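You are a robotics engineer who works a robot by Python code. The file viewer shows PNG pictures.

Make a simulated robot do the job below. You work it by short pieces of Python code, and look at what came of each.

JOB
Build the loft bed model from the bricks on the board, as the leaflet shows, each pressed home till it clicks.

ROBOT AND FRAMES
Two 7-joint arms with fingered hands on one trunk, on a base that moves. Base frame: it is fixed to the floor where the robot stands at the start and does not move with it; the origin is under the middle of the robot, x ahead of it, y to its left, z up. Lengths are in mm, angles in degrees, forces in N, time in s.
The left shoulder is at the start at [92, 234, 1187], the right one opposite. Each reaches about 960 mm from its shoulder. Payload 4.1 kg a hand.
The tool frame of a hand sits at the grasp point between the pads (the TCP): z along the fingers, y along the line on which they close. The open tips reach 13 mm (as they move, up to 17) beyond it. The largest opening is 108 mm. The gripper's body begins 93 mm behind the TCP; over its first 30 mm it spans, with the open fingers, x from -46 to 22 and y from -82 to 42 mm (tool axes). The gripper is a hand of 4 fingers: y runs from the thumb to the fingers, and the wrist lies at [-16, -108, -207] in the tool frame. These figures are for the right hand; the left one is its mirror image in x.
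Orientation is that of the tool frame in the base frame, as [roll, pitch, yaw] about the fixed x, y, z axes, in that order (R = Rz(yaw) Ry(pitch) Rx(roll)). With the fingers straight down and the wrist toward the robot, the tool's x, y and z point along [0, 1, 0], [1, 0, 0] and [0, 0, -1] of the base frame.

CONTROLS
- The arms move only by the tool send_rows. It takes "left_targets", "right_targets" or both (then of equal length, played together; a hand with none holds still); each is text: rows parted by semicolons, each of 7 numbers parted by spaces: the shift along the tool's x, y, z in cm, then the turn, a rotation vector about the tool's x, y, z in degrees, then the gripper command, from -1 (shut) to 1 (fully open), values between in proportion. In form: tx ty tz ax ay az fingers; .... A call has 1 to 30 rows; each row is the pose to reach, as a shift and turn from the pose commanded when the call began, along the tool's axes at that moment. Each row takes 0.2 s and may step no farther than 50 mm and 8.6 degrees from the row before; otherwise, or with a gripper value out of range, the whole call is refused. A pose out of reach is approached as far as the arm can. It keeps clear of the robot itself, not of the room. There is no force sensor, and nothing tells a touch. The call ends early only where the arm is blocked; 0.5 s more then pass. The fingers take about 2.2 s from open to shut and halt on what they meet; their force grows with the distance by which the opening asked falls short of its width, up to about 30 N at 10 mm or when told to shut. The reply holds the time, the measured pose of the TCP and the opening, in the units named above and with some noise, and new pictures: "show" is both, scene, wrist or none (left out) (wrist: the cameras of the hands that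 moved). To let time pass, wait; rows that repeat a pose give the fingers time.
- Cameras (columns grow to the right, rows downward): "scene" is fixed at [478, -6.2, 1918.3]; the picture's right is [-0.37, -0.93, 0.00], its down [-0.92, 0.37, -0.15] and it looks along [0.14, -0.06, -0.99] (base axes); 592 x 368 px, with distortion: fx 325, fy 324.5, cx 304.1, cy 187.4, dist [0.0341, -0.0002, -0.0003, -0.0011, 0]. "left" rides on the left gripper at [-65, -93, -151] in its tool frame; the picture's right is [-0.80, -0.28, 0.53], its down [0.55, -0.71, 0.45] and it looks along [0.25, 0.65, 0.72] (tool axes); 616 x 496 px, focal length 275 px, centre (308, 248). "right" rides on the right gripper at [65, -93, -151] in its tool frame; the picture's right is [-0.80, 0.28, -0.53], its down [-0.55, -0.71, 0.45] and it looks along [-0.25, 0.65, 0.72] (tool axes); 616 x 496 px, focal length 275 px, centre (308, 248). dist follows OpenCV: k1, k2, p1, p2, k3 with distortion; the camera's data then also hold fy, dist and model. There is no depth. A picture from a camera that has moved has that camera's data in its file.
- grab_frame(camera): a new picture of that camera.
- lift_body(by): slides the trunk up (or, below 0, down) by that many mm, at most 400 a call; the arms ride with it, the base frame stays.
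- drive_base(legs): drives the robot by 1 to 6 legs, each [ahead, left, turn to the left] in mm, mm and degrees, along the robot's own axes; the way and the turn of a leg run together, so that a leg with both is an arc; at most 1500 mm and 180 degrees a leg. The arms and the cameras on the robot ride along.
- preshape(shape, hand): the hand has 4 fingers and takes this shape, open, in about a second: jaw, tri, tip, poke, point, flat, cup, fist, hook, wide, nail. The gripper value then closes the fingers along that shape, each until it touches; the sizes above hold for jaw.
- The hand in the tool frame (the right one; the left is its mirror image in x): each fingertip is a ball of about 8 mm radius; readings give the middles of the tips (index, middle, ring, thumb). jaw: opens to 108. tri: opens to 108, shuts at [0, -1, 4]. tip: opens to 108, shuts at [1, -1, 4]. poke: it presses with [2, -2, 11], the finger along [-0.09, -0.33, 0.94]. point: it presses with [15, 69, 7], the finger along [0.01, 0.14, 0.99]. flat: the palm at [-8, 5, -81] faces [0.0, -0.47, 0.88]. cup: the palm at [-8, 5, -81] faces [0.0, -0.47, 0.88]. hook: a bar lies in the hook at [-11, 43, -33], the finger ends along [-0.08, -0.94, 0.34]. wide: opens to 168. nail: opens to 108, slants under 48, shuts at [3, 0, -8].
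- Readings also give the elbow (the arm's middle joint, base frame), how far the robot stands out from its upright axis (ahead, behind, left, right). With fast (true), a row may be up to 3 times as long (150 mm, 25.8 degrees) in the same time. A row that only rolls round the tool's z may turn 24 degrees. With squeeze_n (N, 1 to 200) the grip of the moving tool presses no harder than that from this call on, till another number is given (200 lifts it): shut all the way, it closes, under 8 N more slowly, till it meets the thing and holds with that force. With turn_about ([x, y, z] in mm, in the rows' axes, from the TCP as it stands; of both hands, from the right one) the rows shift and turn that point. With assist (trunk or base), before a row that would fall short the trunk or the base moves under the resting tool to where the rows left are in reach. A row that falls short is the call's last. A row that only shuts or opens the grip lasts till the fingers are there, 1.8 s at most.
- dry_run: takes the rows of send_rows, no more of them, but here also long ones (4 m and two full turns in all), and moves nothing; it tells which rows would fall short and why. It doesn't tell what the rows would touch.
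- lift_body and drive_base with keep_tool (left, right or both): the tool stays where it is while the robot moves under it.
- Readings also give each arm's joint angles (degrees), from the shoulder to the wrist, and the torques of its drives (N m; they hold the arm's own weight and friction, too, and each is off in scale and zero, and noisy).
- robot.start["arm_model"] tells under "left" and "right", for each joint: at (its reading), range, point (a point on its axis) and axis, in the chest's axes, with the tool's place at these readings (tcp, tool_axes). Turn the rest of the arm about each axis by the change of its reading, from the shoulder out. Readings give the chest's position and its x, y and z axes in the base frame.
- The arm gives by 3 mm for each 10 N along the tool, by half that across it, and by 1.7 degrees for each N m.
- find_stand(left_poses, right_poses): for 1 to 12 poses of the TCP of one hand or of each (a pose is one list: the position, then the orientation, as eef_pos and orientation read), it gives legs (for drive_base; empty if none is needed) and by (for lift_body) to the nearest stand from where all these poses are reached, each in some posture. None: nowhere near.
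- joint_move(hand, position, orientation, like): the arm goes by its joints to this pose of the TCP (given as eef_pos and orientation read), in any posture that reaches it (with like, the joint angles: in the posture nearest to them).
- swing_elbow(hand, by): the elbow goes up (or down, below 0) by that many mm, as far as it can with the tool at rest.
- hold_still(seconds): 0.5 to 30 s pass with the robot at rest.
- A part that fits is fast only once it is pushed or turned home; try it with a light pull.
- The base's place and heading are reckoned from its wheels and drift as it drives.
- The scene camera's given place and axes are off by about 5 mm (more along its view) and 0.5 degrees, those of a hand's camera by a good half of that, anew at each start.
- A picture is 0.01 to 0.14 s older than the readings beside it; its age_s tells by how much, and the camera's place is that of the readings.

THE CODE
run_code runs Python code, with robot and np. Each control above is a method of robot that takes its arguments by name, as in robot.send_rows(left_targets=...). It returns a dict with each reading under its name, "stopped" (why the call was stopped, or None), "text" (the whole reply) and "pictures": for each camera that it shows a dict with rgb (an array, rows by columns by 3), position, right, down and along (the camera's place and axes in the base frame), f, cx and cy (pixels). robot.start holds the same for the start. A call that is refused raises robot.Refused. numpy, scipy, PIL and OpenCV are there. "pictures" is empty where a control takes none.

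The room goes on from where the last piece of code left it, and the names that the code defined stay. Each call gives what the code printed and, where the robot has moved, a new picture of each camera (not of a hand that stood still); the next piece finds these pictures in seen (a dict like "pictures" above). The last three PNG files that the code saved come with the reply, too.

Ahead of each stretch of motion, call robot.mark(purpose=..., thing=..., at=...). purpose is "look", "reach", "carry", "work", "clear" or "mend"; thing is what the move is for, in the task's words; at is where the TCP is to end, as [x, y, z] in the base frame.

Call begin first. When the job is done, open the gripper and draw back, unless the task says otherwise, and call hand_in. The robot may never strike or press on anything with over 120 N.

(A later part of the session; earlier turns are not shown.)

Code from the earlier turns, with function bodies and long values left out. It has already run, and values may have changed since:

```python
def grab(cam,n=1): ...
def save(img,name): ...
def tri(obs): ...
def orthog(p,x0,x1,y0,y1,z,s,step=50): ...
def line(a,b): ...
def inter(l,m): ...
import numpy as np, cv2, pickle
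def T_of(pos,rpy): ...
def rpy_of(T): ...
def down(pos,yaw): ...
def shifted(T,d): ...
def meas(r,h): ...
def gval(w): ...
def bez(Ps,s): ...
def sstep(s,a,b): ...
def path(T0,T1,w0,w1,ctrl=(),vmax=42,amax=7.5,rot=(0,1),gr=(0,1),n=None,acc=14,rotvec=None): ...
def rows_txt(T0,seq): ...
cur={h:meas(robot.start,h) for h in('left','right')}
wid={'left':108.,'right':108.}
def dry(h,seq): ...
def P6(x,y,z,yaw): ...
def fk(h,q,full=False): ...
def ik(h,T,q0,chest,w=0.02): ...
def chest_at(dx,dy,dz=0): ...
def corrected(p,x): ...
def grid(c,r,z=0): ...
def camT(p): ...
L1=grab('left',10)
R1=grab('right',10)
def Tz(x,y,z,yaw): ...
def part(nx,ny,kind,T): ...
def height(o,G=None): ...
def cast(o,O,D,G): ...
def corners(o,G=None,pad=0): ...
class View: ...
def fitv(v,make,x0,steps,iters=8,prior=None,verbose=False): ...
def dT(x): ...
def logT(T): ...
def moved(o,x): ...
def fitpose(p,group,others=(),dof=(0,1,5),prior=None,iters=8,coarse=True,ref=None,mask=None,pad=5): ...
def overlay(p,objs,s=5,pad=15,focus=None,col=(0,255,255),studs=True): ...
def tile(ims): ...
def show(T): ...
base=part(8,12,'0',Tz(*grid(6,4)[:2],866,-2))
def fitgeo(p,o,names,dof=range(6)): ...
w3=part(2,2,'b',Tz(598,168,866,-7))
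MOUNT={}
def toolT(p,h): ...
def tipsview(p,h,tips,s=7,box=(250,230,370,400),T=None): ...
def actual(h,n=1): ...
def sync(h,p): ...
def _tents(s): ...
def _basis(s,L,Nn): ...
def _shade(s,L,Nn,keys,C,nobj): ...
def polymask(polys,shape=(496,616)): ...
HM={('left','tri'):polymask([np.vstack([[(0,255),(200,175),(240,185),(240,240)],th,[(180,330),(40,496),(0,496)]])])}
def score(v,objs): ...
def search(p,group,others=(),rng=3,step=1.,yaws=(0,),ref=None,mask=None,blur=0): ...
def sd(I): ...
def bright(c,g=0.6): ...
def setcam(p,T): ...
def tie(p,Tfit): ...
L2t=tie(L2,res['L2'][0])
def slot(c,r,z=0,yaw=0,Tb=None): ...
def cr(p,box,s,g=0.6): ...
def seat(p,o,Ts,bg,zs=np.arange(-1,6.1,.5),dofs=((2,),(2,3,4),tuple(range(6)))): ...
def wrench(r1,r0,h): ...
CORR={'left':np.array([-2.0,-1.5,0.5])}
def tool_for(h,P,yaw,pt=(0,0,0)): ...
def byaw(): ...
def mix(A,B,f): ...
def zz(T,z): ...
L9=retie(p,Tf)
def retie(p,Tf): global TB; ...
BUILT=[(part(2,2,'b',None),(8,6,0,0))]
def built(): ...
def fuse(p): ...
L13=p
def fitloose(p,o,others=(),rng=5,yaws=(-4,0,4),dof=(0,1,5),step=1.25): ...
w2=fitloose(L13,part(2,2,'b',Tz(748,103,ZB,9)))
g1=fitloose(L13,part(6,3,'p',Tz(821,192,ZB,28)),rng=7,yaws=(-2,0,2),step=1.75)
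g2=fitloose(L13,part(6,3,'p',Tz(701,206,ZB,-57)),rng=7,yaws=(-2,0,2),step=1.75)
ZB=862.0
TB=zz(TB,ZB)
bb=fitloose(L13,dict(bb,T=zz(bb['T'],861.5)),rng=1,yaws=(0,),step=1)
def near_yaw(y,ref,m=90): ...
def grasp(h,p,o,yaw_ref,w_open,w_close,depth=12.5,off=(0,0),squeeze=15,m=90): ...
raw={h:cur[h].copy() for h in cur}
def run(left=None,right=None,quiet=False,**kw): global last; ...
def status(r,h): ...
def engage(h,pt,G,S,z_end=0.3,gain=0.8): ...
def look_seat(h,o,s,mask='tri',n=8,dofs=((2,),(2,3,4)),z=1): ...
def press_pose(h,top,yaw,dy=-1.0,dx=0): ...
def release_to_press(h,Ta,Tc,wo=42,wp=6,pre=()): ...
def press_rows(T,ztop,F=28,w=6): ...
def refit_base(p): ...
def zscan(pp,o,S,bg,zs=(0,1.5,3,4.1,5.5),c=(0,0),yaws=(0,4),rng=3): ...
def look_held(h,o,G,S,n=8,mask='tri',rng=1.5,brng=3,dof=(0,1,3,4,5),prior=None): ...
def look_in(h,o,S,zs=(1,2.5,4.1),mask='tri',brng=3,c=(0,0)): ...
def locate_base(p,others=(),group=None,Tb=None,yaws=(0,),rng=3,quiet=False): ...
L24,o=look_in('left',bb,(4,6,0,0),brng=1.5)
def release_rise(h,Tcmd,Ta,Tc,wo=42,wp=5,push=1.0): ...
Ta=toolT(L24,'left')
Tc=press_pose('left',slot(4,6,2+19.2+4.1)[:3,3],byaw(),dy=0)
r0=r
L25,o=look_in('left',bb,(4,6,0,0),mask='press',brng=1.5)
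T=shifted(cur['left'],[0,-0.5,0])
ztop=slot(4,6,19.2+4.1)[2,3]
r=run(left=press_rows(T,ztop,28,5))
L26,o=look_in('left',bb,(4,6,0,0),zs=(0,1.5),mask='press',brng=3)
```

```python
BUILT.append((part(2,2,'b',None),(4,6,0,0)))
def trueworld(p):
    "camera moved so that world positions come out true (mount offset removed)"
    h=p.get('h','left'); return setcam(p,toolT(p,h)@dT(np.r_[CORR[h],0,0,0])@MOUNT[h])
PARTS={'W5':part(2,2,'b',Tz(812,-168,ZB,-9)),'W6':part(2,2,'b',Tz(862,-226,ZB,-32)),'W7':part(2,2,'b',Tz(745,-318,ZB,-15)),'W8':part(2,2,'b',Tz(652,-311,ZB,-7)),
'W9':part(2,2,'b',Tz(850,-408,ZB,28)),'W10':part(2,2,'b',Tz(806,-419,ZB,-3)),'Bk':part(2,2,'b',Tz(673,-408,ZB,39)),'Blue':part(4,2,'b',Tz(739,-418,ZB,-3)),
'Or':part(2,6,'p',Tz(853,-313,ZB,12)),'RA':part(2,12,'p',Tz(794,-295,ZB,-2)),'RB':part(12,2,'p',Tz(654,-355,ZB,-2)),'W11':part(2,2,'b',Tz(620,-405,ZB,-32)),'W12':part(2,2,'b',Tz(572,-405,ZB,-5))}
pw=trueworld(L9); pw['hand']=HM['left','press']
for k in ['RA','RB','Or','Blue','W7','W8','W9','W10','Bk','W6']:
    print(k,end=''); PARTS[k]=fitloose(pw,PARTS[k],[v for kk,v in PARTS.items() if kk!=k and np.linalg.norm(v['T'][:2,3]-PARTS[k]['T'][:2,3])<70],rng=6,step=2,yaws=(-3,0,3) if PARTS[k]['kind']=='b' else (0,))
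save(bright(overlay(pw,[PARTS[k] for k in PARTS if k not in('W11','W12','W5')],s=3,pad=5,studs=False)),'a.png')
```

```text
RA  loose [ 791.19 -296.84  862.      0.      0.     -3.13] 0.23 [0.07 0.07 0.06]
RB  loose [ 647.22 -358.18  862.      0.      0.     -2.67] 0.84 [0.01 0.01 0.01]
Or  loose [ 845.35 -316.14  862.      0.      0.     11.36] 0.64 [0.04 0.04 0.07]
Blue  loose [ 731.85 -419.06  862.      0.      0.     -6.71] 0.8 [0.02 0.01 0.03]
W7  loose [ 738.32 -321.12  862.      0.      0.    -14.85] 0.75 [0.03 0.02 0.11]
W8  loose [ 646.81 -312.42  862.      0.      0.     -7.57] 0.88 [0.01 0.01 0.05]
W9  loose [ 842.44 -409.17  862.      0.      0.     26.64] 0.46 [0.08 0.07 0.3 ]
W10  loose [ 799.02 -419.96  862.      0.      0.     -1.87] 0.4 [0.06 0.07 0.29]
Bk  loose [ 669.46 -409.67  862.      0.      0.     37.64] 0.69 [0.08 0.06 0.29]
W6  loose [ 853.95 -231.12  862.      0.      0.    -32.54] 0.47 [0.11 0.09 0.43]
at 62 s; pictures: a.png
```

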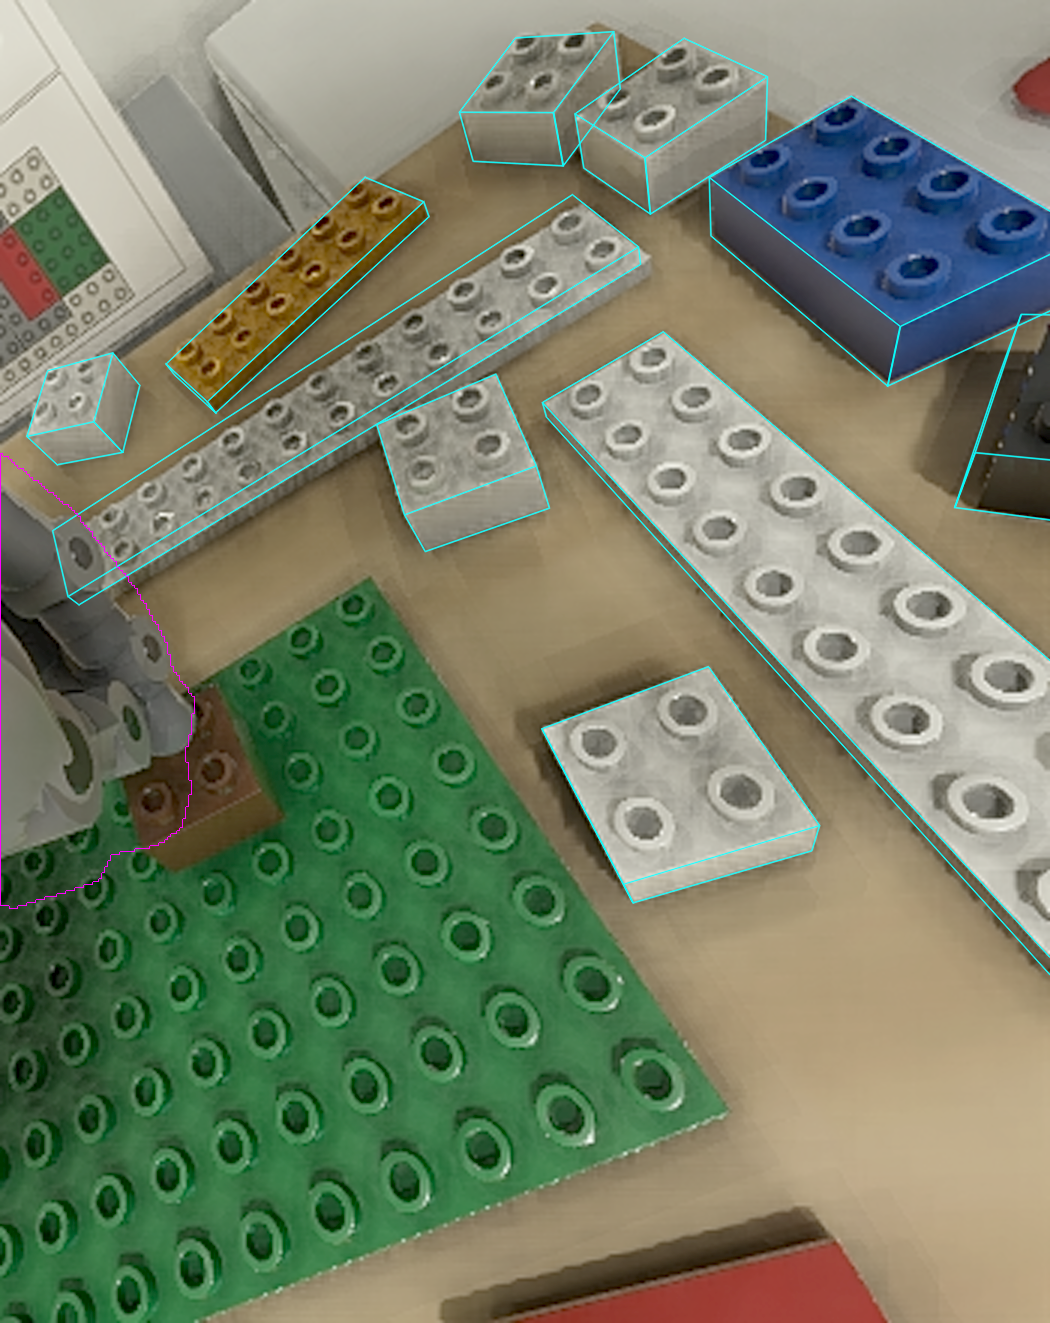

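```python
print('RA',end=''); PARTS['RA']=fitloose(pw,dict(PARTS['RA'],T=Tz(785,-296,ZB,-2)),[PARTS['W7']],rng=4,step=2,yaws=(0,))
pw2=trueworld(L26); print('W5',end=''); PARTS['W5']=fitloose(pw2,dict(PARTS['W5'],T=Tz(806,-172,ZB,-9)),rng=6,step=2)
L13['h']='left'; pw3=trueworld(L13)
for k,o_ in (('W2',w2),('G1',g1),('G2',g2)): print(k,end=''); PARTS[k]=fitloose(pw3,dict(o_,T=zz(o_['T'],ZB)),rng=4,step=2,yaws=(0,))
pw4=trueworld(dict(L2t,h='left')); print('W3',end=''); PARTS['W3']=fitloose(pw4,dict(w3,T=Tz(598,168,ZB,-10.5)),rng=4,step=2,yaws=(0,))
pw5=trueworld(dict(L1,h='left'))
print('W4',end=''); PARTS['W4']=fitloose(pw5,part(2,2,'b',Tz(602,258,ZB,-23)),rng=6,step=2)
print('W1',end=''); PARTS['W1']=fitloose(pw5,part(2,2,'b',Tz(873,103,ZB,22)),rng=6,step=2)
CORR['right']=np.array([-1.1,1.9,-2.1])
robot.mark(purpose='reach',thing='black brick',at=[669,-410,880])
r=robot.preshape(shape='tri',hand='right'); last=r; cur['right']=meas(r,'right'); raw['right']=cur['right'].copy(); wid['right']=105
T=cur['left']
Thl=tool_for('left',PARTS['W2']['T'][:3,3]+[0,0,12.5+45],9.5,(0,0,4))
sl=[(zz(T,898),5),(zz(T,910),5)]; sl+=path(sl[-1][0],Thl,5,46,ctrl=[zz(T,960)[:3,3],Thl[:3,3]+[0,0,40]],rot=(.1,.9),gr=(0.1,.8))
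Thr=tool_for('right',PARTS['Bk']['T'][:3,3]+[0,0,13+36],-52.4,(1.5,3,4))
sr=path(cur['right'],Thr,105,39,ctrl=[Thr[:3,3]+[0,0,130]],rot=(0,.9),gr=(0,.7),n=len(sl))
print(len(sl),len(sr)); dry('right',sr)
r=run(left=sl,right=sr,squeeze_n=15)
```

```text
RA  loose [ 785.24 -296.59  862.      0.      0.     -2.95] 0.7 [0.02 0.03 0.02]
W5  loose [ 807.27 -170.86  862.      0.      0.    -10.05] 0.8 [0.04 0.04 0.17]
W2  loose [745.26 102.79 862.     0.     0.     9.55] 0.86 [0.02 0.02 0.08]
G1  loose [815.28 188.82 862.     0.     0.    28.98] 0.77 [0.01 0.01 0.02]
G2  loose [697.99 203.92 862.     0.     0.   -57.6 ] 0.79 [0.01 0.01 0.02]
W3  loose [597.43 168.4  862.     0.     0.   -10.51] 0.8 [0.02 0.02 0.1 ]
W4  loose [600.07 255.97 862.     0.     0.   -22.68] 0.77 [0.05 0.06 0.21]
W1  loose [873.29 100.88 862.     0.     0.    17.77] 0.72 [0.13 0.11 0.45]
12 12
every row is in reach
right fingertips at the last pose, as now bent (base frame): [[710.0, -452.0, 914.0], [695.0, -465.0, 914.0], [639.0, -420.0, 975.0], [622.0, -365.0, 916.0]]
left t 66.5 [744.7, 99.7, 924.0] [180.0, 0.1, 99.7] m-cmd [-0.1  0.   1. ] [-0.1 -0.   0.2] m-raw [-0.6 -0.7  2.5] chest z 1166.9 w 42.0 tips [[-9.7, 30.9, 3.9], [9.2, 29.9, 4.0], [3.2, -29.8, 2.6]] 
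right t 66.5 [666.6, -409.4, 918.6] [-179.9, 0.0, 37.8] m-cmd [-0.1  1.   1.5] [0.1 0.1 0.2] m-raw [-0.1  1.   1.5] chest z 1166.9 w 37.5 tips [[8.6, 27.3, 5.7], [-9.4, 26.6, 5.6], [-3.1, -27.7, 3.0]]
at 67 s; pictures: scene, right, left
```

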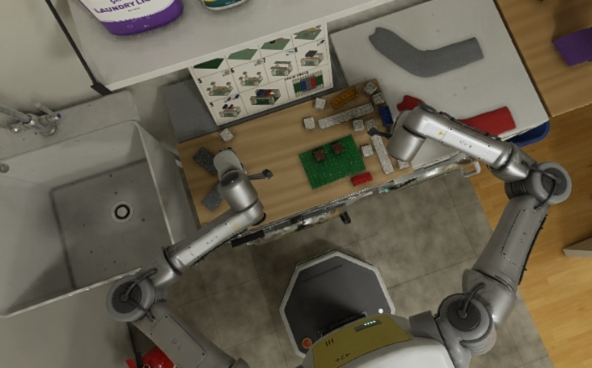

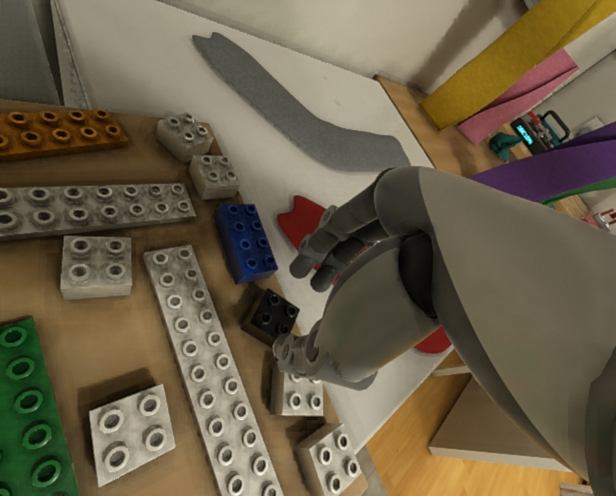

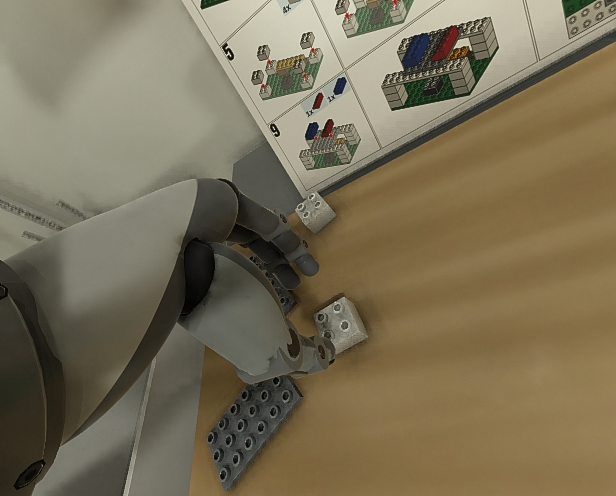

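```python
LW2=fuse(actual('left',8)); R2=fuse(actual('right',10))
HM['right','open']=polymask([[(616,200),(420,165),(375,170),(335,205),(300,240),(286,272),(312,295),(318,315),(300,332),(278,332),(268,350),(280,378),(335,388),(375,392),(385,372),(440,335),(560,496),(616,496)]])
R2['hand']=HM['right','open']
grp=[PARTS[k] for k in('RB','RA','W7','W8','Blue','Or','W10','W9','Bk')]
T0=search(R2,grp,rng=8,step=2,blur=1.0); print(show(T0))
rel=T0@np.linalg.inv(grp[0]['T']); g2_=[dict(o,T=rel@o['T']) for o in grp]
T,I,e=fitpose(R2,g2_,dof=range(6),coarse=False,iters=14); print(show(T),e)
rel=T@np.linalg.inv(grp[0]['T']); g2_=[dict(o,T=rel@o['T']) for o in grp]
for sg in (0.5,0.65,0.8,1.0):
    q=dict(R2,sig=sg); print(sg,score(View(q,g2_[:4],ss=3),g2_))
Ct=np.linalg.inv(rel)@camT(R2)
print('true tool-from-cam vs nominal:',logT(np.linalg.inv(toolT(R2,'right'))@Ct@np.linalg.inv(MOUNT['right'])), 'in cam frame',logT(np.linalg.inv(camT(R2))@Ct))
save(bright(overlay(R2,g2_,s=3,pad=5,studs=True)),'a.png')
save(cr(LW2,(280,0,520,180),5,1),'b.png')
```

```text
[ 649.5  -352.28  862.      0.      0.     -2.67]
[ 650.23 -351.49  867.98   -0.19   -0.62   -2.6 ] 0.7987578172201704
0.5 0.32793772656979353
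0.65 0.32137886825580625
0.8 0.32622123950456533
1.0 0.34144311186051596
true tool-from-cam vs nominal: [-6.23  3.92  6.36  0.55 -0.35  0.07] in cam frame [ 2.56  1.65  9.05 -0.58 -0.03 -0.32]
at 67 s; pictures: a.png, b.png
```

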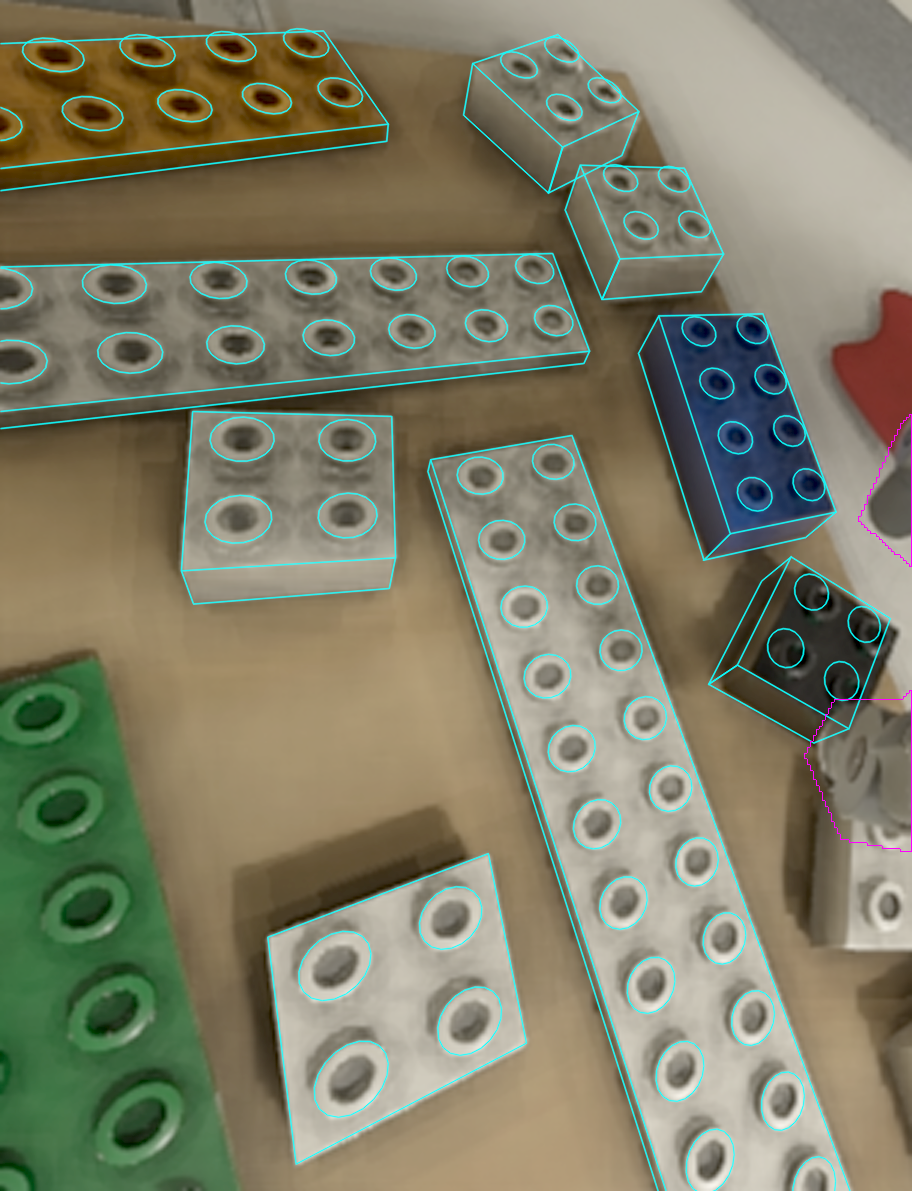

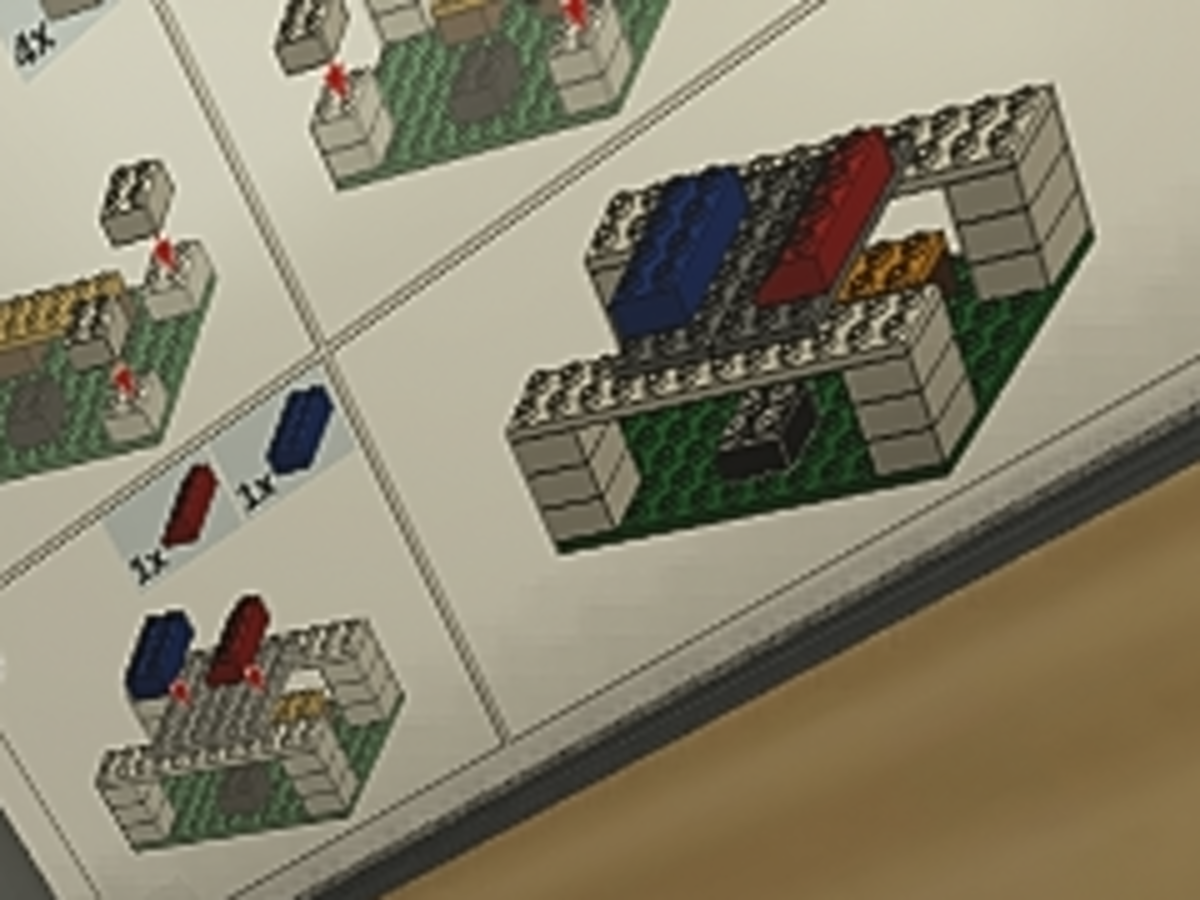

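```python
R2['sig']=0.65; R1['sig']=0.65; R1['hand']=polymask([[(616,200),(420,165),(375,170),(335,205),(300,225),(300,255),(330,262),(320,320),(300,360),(260,410),(270,440),(380,400),(560,496),(616,496)]])
B0=dict(base,T=Tz(664.6-1.0,-187.7-3.0,ZB,-1.97))
grp=[B0]+[PARTS[k] for k in('RB','RA','W7','W8','Blue','Or','W5','W6')]
X2=np.linalg.inv(camT(R2))@Ct
q=setcam(R1,camT(R1)@X2)
T0=search(q,grp,rng=6,step=1.5); rel=T0@np.linalg.inv(grp[0]['T']); g2_=[dict(o,T=rel@o['T']) for o in grp]
T,I,e=fitpose(q,g2_,dof=range(6),coarse=False,iters=14); print(show(T),e)
rel=T@np.linalg.inv(grp[0]['T']); X1=np.linalg.inv(camT(R1))@np.linalg.inv(rel)@camT(q); print('X1',logT(X1),'X2',logT(X2))
Xr=dT((logT(X1)+logT(X2))/2)
ims=[]
for X_ in (X2,X1):
    ims.append(tipsview(setcam(R2,camT(R2)@X_),'right',R2['tips'][[0,1,3]],s=5,box=(255,220,360,395),T=toolT(R2,'right')))
save(tile(ims),'a.png')
```

```text
[ 661.96 -193.93  858.21   -0.79   -0.58   -1.87] 0.7255674062305795
X1 [ 8.16 -3.06  9.73 -0.84 -0.86  0.14] X2 [ 2.56  1.65  9.05 -0.58 -0.03 -0.32]
at 67 s; pictures: a.png
```

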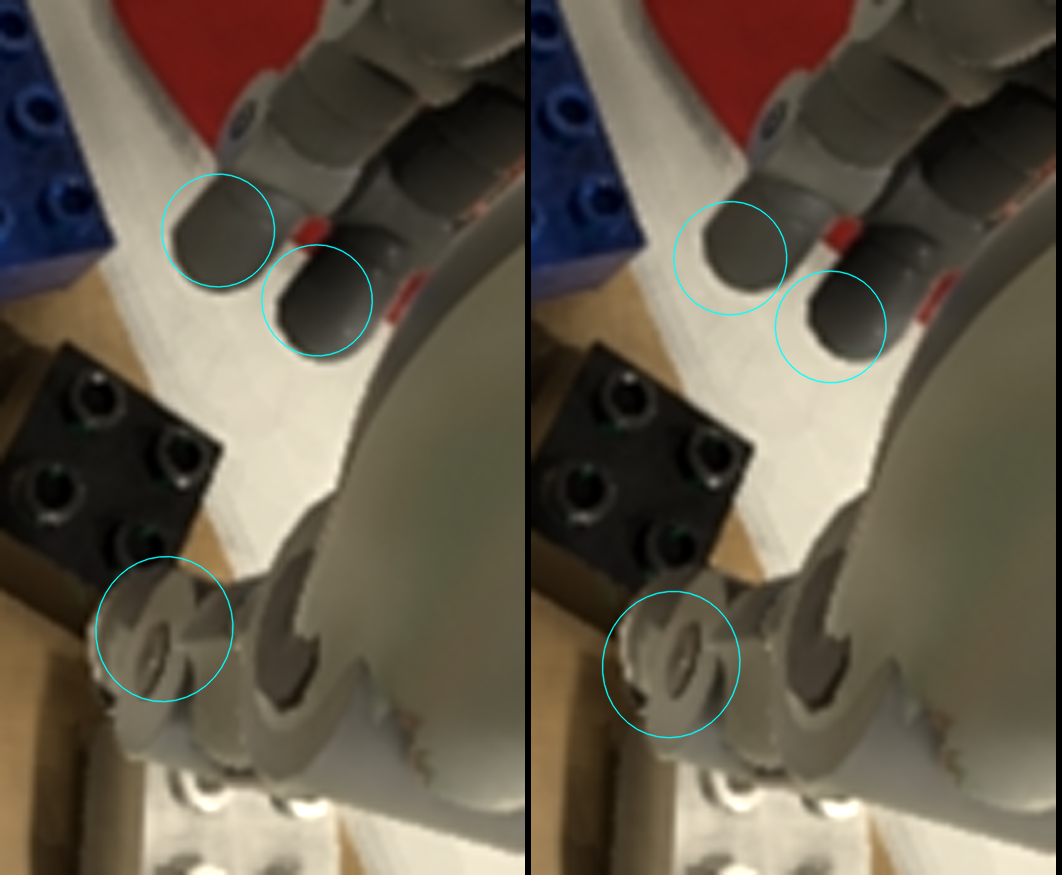

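```python
MOUNT0={h:MOUNT[h].copy() for h in MOUNT}
MOUNT['left']=dT([-3.0,-1.0,0.5,0,0,0])@MOUNT0['left']
MOUNT['right']=MOUNT0['right']@dT([2.6,0.7,9.1,-0.58,-0.05,-0.3])
CORR={h:np.zeros(3) for h in MOUNT}
def actual(h,n=8):
    p=grab(h,n)
    if h=='left': p['sig']=0.0; p['sharp']=0.4
    else: p['sig']=0.65
    p['h']=h; p['tips']=np.array(last[h+'_fingertips']); p['meas']=meas(last,h); p['cmd']=cur[h].copy(); p['w']=last[h+'_grip_width']
    T=mix(camT(p)@np.linalg.inv(MOUNT0[h]),p['meas'],0.5)
    return setcam(p,T@MOUNT[h])
def fuse(p): return p
TB=shifted(TB,[-1.0,-3.0,0]); base['T']=TB
R2=actual('right',10); R2['hand']=HM['right','open']; print(show(toolT(R2,'right')))
def refit(p,k,rng=3,yaws=(-3,0,3),step=1.5,dof=(0,1,5)):
    print(k,end=''); PARTS[k]=fitloose(p,PARTS[k],[v for kk,v in PARTS.items() if kk!=k and np.linalg.norm(v['T'][:2,3]-PARTS[k]['T'][:2,3])<75],rng=rng,step=step,yaws=yaws,dof=dof); return PARTS[k]
for k in ('Bk','Blue','W8'): refit(R2,k)
for k in ('W11','W12'): refit(R2,k,rng=6,step=2)
fitloose(R2,PARTS['RB'],rng=0,yaws=(0,),dof=range(6))
def plan_view(keys,T,tips,box,s=5):
    x0,x1,y0,y1=box; c=np.full(((x1-x0)*s,(y1-y0)*s,3),235,np.uint8)
    f=lambda P:(np.stack([(y1-P[...,1])*s,(x1-P[...,0])*s],-1)).round().astype(np.int32)
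    for k in keys:
        o=PARTS[k] if isinstance(k,str) else k; cs=corners(o)[[0,2,6,4],:3]; cv2.polylines(c,[f(cs)],True,(0,0,0) if o['kind']!='p' else (120,120,120),2)
    for t in tips:
        X=T[:3,:3]@t+T[:3,3]; cv2.circle(c,tuple(int(v) for v in f(X)),8*s,(255,0,0),1); cv2.circle(c,tuple(int(v) for v in f(X)),6*s,(255,0,0),1)
    return c
Tg=tool_for('right',PARTS['Bk']['T'][:3,3]+[0,0,13],near_yaw(rpy_of(PARTS['Bk']['T'])[2],-52),(1.0,2.5,4))
save(tile([plan_view(['Bk','Blue','W11','RB'],Tg,R2['tips'][[0,1,3]],(610,730,-460,-360),4),bright(overlay(R2,[PARTS[k] for k in('Bk','W11')],s=4),.5)]),'a.png')
```

```text
[ 665.99 -409.36  918.61 -179.87   -0.01   37.75]
Bk  loose [ 667.15 -411.52  862.      0.      0.     35.17] 0.86 [0.04 0.03 0.16]
Blue  loose [ 732.99 -419.58  862.      0.      0.     -6.69] 0.82 [0.04 0.03 0.07]
W8  loose [ 647.48 -312.51  862.      0.      0.     -7.55] 0.88 [0.01 0.01 0.05]
W11  loose [ 613.87 -406.7   862.      0.      0.    -33.72] 0.87 [0.03 0.04 0.13]
W12  loose [ 565.14 -405.76  862.      0.      0.     -6.71] 0.87 [0.02 0.02 0.08]
  loose [ 648.07 -358.78  861.84   -1.28    0.14   -2.71] 0.86 [0.01 0.02 0.03 0.05 0.04 0.01]
at 67 s; pictures: a.png
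```

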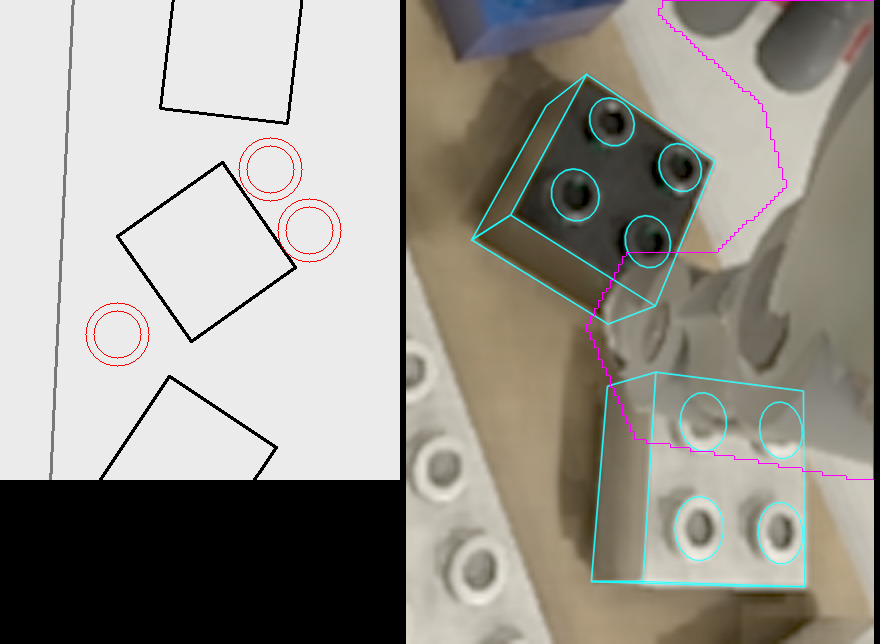

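```python
r=grasp('right',R2,PARTS['Bk'],-52,39,16,depth=12.0,off=(0,0.5))
p=actual('right',10); print(show(toolT(p,'right')))
save(cr(p,(235,235,365,385),6,.5),'a.png'); R3=p
```

```text
right t 68.9 [665.6, -410.4, 877.8] [179.8, 0.0, 35.1] m-cmd [-1.3  0.7 -0.2] [-0.2 -0.1 -0.1] m-raw [-2.1  1.8  1.3] chest z 1166.9 w 22.8 tips [[8.3, 16.9, 4.1], [-9.0, 18.1, 4.2], [-0.9, -21.5, 3.4]] 
[ 666.29 -410.34  878.12  179.86   -0.     35.09]
at 69 s; pictures: scene, right, a.png
```

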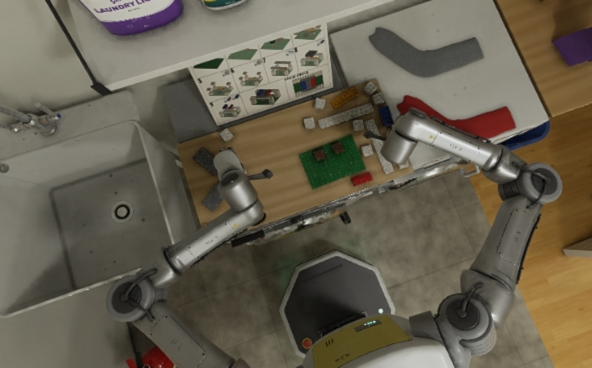

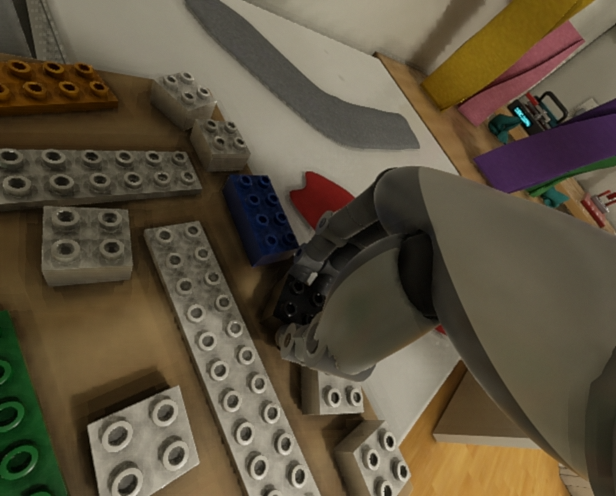

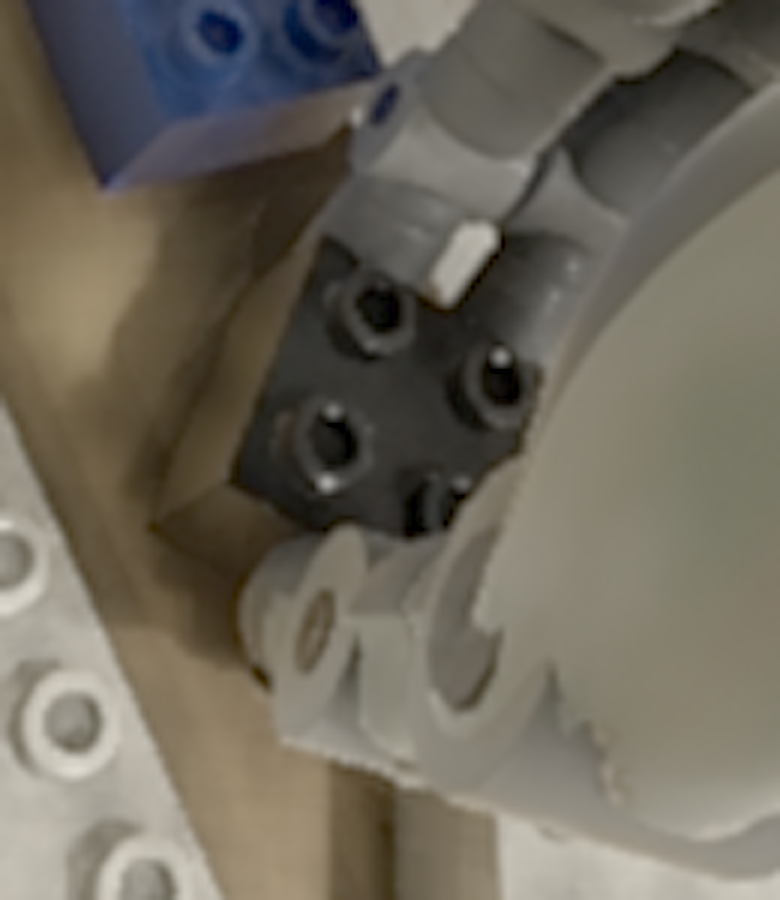

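```python
HM['right','tri']=polymask([np.vstack([[(616,200),(420,165),(375,170),(372,235)],np.array([(780,60),(640,190),(535,370),(505,450),(440,515),(400,520),(345,505),(285,520),(235,575),(227,640),(270,745),(400,810),(780,890)])/6+[235,235],[(385,375),(440,335),(560,496),(616,496)]])])
R3['hand']=HM['right','tri']
def board_z(p,keys):
    g=[PARTS[k] for k in keys]; T0=search(p,g,rng=1.5,step=1.5); rel=T0@np.linalg.inv(g[0]['T']); g=[dict(o,T=rel@o['T']) for o in g]
    T,I,e=fitpose(p,g,dof=(0,1,2,5),coarse=False); print('board z',T[2,3].round(2),round(e,2)); return T[2,3]
def ycue(p,G):
    tp=p['tips']; yc=((tp[0,1]+tp[1,1])/2+tp[3,1])/2; return round(float((G@[0,0,max(G[2,3]-4,0),1])[1]-yc),2)
def held_on_board(p,o,zb,yawref=None):
    h=p['h']; b=fitloose(p,dict(o,T=zz(o['T'],zb)),rng=3,step=1,yaws=(-2,0,2)); b2=fitloose(p,b,rng=0,yaws=(0,),dof=(0,1,2,5))
    G=np.linalg.inv(toolT(p,h))@b['T']; print('in tool',show(G),'ycue',ycue(p,G)); return b,G
def squareG(G,m=90):
    "turn the part's frame so that its x runs along the tool's y"
    a=np.degrees(np.arctan2(G[0,0],G[1,0])); best=min(range(0,360,m),key=lambda k:-((G@Tz(0,0,0,k))[1,0])); return G@Tz(0,0,0,best)
zb=board_z(R3,['RB','W8','W7'])
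b,G=held_on_board(R3,PARTS['Bk'],zb); G=squareG(G); print(show(G))
def carry(h,p,G,S,hz=12,up=75,down_=60,name='',rot=(0.1,0.9)):
    cur[h]=mix(cur[h],toolT(p,h),0.5); w=wid[h]
    Th=slot(*S)@Tz(0,0,hz,0)@np.linalg.inv(G)
    robot.mark(purpose='carry',thing=name,at=list((slot(*S)@np.linalg.inv(G))[:3,3]))
    T=cur[h]; zt=max(T[2,3]+up,Th[2,3]+down_*0.8)
    seq=path(T,Th,w,w,ctrl=[zz(T,zt)[:3,3],Th[:3,3]+[0,0,down_]],rot=rot,acc=12)
    return run(**{h:seq})
bk=PARTS.pop('Bk')
r=carry('right',R3,G,(6,2,0,0),name='black brick')
R4,T,G2=look_held('right',bk,G,(6,2,0,0)); print('tilt of plate seen');
save(bright(overlay(R4,[dict(bk,T=T)]+built(),s=5,pad=15),.5),'a.png')
```

```text
board z 861.15 0.75
  loose [ 664.77 -408.48  861.15    0.      0.     36.64] 0.59 [0.05 0.06 0.24]
  loose [ 664.78 -408.75  860.77    0.      0.     36.69] 0.6 [0.13 0.21 0.32 0.23]
in tool [  -0.17   -2.44   16.96 -179.86   -0.     -1.54] ycue -0.41
[ -0.17  -2.44  16.96 180.    -0.14  88.46]
right t 71.9 [630.0, -191.5, 896.8] [179.9, 0.1, 88.0] m-cmd [-1.3 -0.7  0.8] [-0.1  0.   0. ] m-raw [-2.8  0.8  2.6] chest z 1168.2 w 18.6 tips [[9.5, 15.9, 4.5], [-10.4, 17.2, 5.2], [-0.7, -19.8, 2.6]] 
base [ 658.9  -193.92  862.25   -0.19    0.11   -0.49] 0.726
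tool [ 629.23 -191.06  896.38  179.79   -0.1    87.94] tool-cmd [-2.03 -0.22  0.42]
part 0.49 in tool [   0.12   -2.45   16.96 -179.2    -3.27   88.65] ycue -0.08
ERR [-0.07  2.82 12.41  0.9   3.06 -0.24]  with old G [-0.07  2.53 12.41  0.09 -0.07 -0.03]
tilt of plate seen
at 72 s; pictures: scene, right, a.png
```

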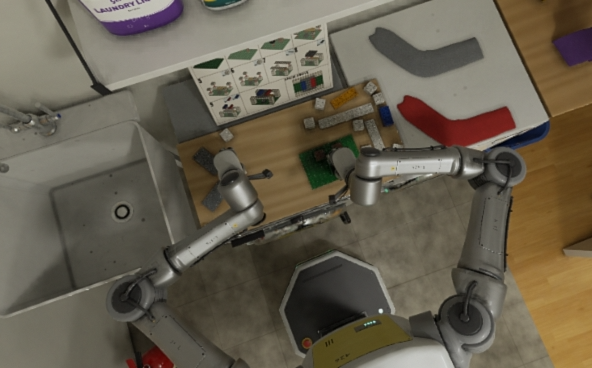

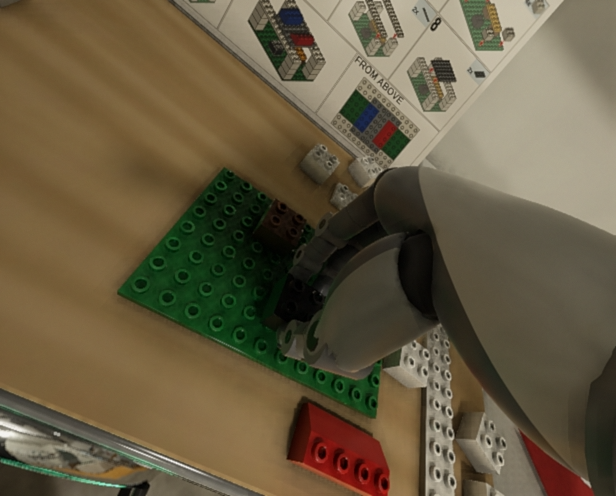

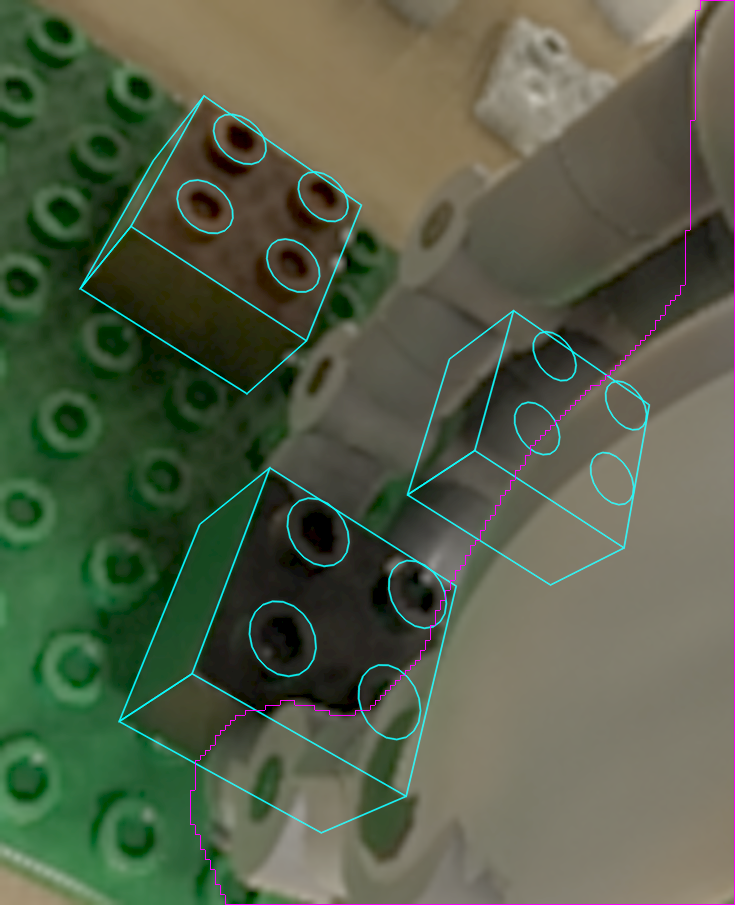

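```python
HM['right','tri']=np.maximum(HM['right','tri'],polymask([[(375,172),(340,205),(316,222),(310,240),(290,258),(288,270),(305,277),(325,290),(345,262),(400,232)]]))
def lower(h,pt,G,S,z=5.6,gain=0.8):
    sync(h,pt); T=cur[h]; Tg=slot(*S)@Tz(0,0,z,0)@np.linalg.inv(G); Tg[:2,3]=T[:2,3]+gain*(Tg[:2,3]-T[:2,3])
    return run(**{h:path(T,Tg,wid[h],wid[h],vmax=4,acc=4)})
G=G@dT(logT(np.linalg.inv(G)@G2)*0.8)
r=lower('right',R4,G,(6,2,0,0))
R5,T,G2=look_held('right',bk,G,(6,2,0,0),brng=1.5)
```

```text
right t 73.0 [631.3, -192.9, 888.6] [177.3, 0.7, 88.0] m-cmd [ 2.6  0.2 -1.1] [-0.1 -0.  -0.1] m-raw [-0.9  1.4  1.1] chest z 1167.4 w 18.6 tips [[9.5, 15.9, 4.5], [-10.4, 17.2, 5.2], [-0.7, -19.8, 2.6]] 
base [ 660.38 -193.58  861.76   -0.31    0.07   -0.52] 0.77
tool [ 630.34 -192.7   889.01  177.33    0.43   87.97] tool-cmd [ 1.65  0.38 -0.65]
part 0.59 in tool [ -0.28  -2.27  16.97 179.88  -3.01  88.84] ycue 0.04
ERR [ 0.47  0.23  4.95 -0.6   0.36 -0.35]  with old G [ 0.3   0.58  4.95  0.15 -0.01 -0.13]
at 73 s; pictures: scene, right
```

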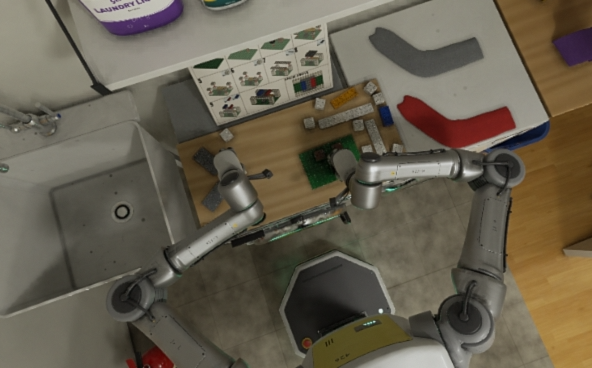

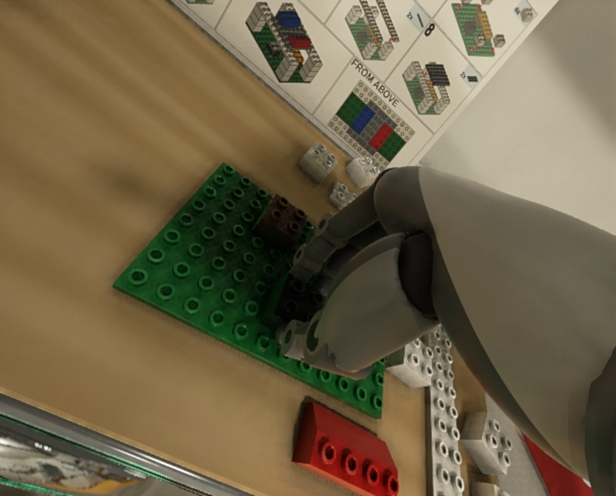

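```python
G=G@dT(logT(np.linalg.inv(G)@G2)*0.5)
r0=last; r=engage('right',R5,G,slot(6,2,0),z_end=0.0); print(wrench(r,r0,'right'))
R6,o=look_in('right',bk,(6,2,0,0),brng=1.5)
```

```text
right t 74.2 [631.3, -193.9, 886.7] [177.3, 0.6, 88.3] m-cmd [ 1.3 -0.8  2.6] [-0.4  0.1  0.1] m-raw [-0.6  0.8  4.2] chest z 1167.4 w 17.6 tips [[9.9, 16.4, 5.4], [-10.0, 17.6, 5.1], [-1.6, -18.3, 2.7]] 
[-2.9 -0.9 -6.3]
base [ 661.95 -193.69  862.7    -0.33    0.12   -0.36] 0.792
tool [ 630.78 -193.81  886.45  177.17    0.29   88.26]
   [ 0.48 -0.64  1.    1.36  0.44 -0.02] 0.574 in tool [-0.2 -1.3 18.4] ycue 0.22
   [-0.85  0.17  2.5   1.85  1.21 -0.14] 0.597 in tool [ 0.5 -2.5 16.8] ycue -0.96
   [-1.92  1.46  4.1   3.37  1.14  0.19] 0.601 in tool [ 1.8 -3.6 15.2] ycue -2.11
at 74 s; pictures: scene
```

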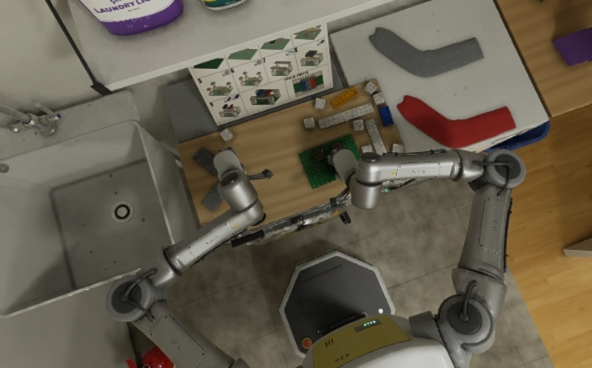

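```python
Ta=toolT(R6,'right'); cur['right']=shifted(Ta,[-0.3,0.3,-2.2])
Tc=press_pose('right',slot(6,2,2+19.2+4.1)[:3,3],byaw(),dy=0)
robot.mark(purpose='work',thing='black brick',at=list(Tc[:3,3]))
r=release_rise('right',cur['right'],Ta,Tc); r0=r
p=actual('right',8)
save(tipsview(p,'right',p['tips'][[0,1,3]],s=6,box=(235,235,365,375)),'a.png')
```

```text
right t 77.7 [629.7, -192.3, 909.5] [-179.9, 0.2, 89.4] m-cmd [-0.3  1.2 -0.3] [-0.2  0.1 -0.2] m-raw [-1.7  2.3  1.4] chest z 1167.4 w 5.4 tips [[8.8, 10.4, 4.8], [-8.2, 10.0, 3.6], [1.1, -10.7, 3.2]]
at 78 s; pictures: scene, right, a.png
```

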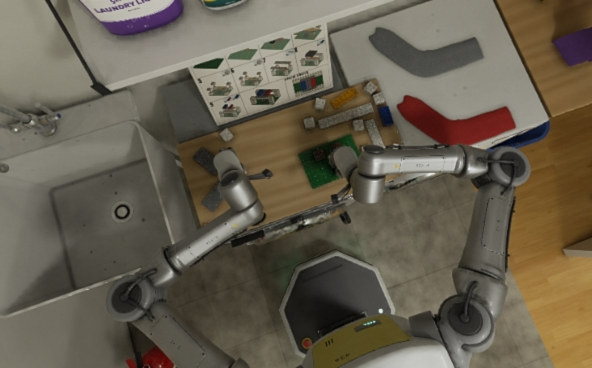

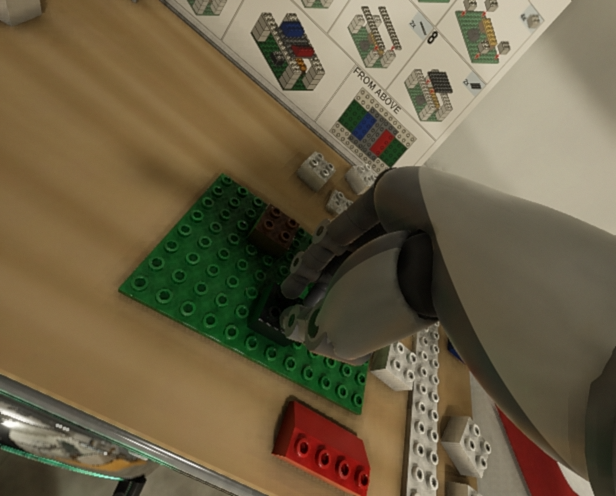

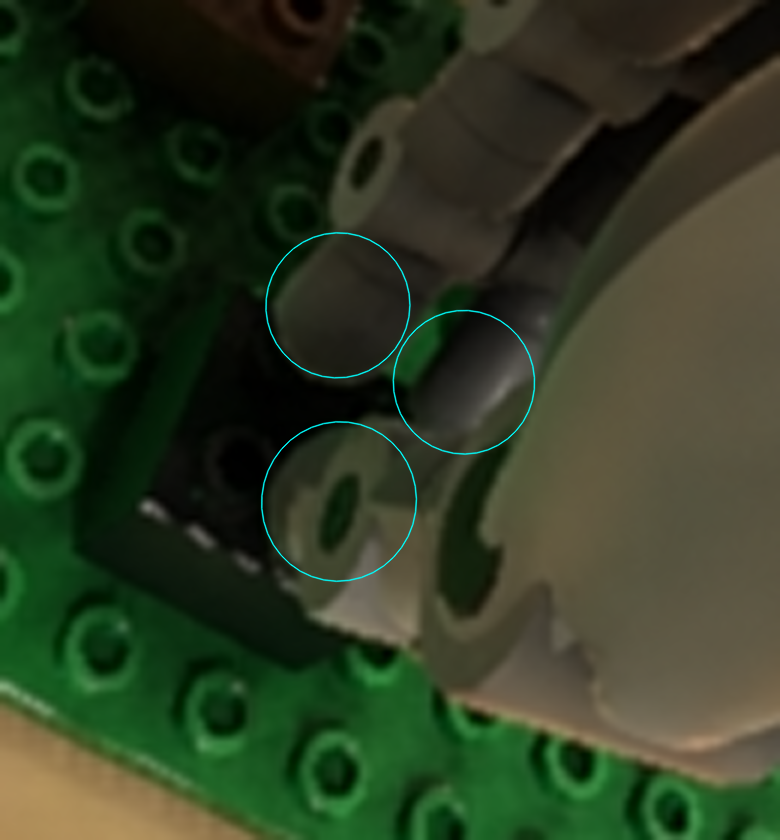

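```python
HM['right','press']=polymask([np.vstack([[(616,200),(420,165),(375,170),(340,205),(316,222)],np.array([(450,40),(370,100),(325,180),(320,240),(268,300),(275,365),(330,392),(385,385),(380,410),(310,425),(258,480),(268,560),(305,625),(410,660),(440,710),(780,800)])/6+[235,235],[(385,368),(440,335),(560,496),(616,496)]])])
R7,o=look_in('right',bk,(6,2,0,0),mask='press',brng=1.5)
save(bright(overlay(R7,[dict(bk,T=o[2.5])],s=6,pad=15),.45),'a.png')
```

```text
base [ 662.26 -193.15  861.92   -0.3    -0.08   -0.2 ] 0.773
tool [ 629.51 -192.73  909.55 -179.72   -0.16   89.41]
   [0.43 1.14 1.   3.1  1.67 0.16] 0.599 in tool [ 0.7  1.4 41.5] ycue 2.55
   [-0.17  1.24  2.5   2.29  1.74  0.02] 0.602 in tool [ 0.8  0.8 40. ] ycue 1.94
   [-0.67  1.56  4.1   1.97  1.08  0.13] 0.629 in tool [ 1.2  0.3 38.4] ycue 1.0
at 78 s; pictures: a.png
```

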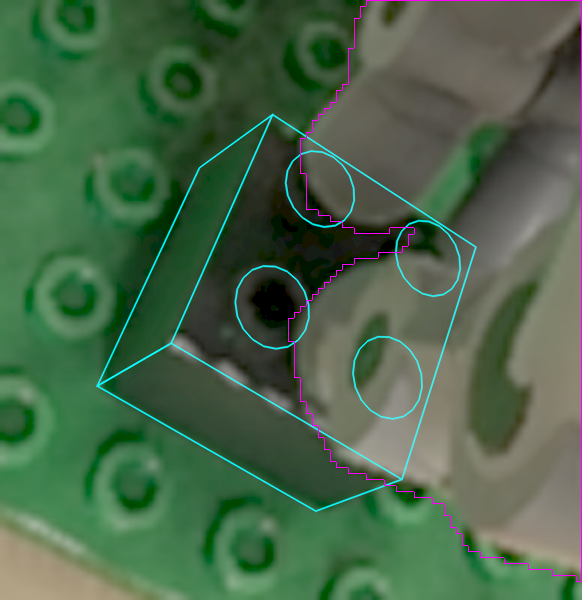

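```python
sync('right',R7); T=shifted(cur['right'],[0.2,0.3,0]); ztop=slot(6,2,19.2+4.1)[2,3]
r=run(right=press_rows(T,ztop,28,5)); print(wrench(r,r0,'right'))
R8,o=look_in('right',bk,(6,2,0,0),zs=(0,1.5),mask='press',brng=1.5)
save(bright(overlay(R8,[dict(bk,T=slot(6,2,0))],s=6,pad=15),.45),'a.png')
```

```text
right t 79.3 [630.6, -190.6, 900.5] [179.5, 0.1, 89.3] m-cmd [0.9 1.8 9.6] [-0.3 -0.8 -0.1] m-raw [-1.   3.8 11. ] chest z 1168.0 w 5.2 tips [[10.9, 9.3, 3.9], [-10.1, 9.4, 2.9], [0.5, -12.2, 3.5]] 
[ -4.8  -1.7 -23. ]
base [ 661.16 -192.39  861.95   -0.37   -0.02   -0.29] 0.762
tool [ 630.74 -191.67  901.14  179.59   -0.28   89.36]
   [ 0.13  1.55  0.    3.75 -1.42  0.26] 0.622 in tool [ 0.8 -1.7 34.1] ycue -0.79
   [-0.38  1.    1.5   1.37 -0.1   0.12] 0.6 in tool [ 0.3 -2.2 32.6] ycue -0.61
at 79 s; pictures: scene, right, a.png
```

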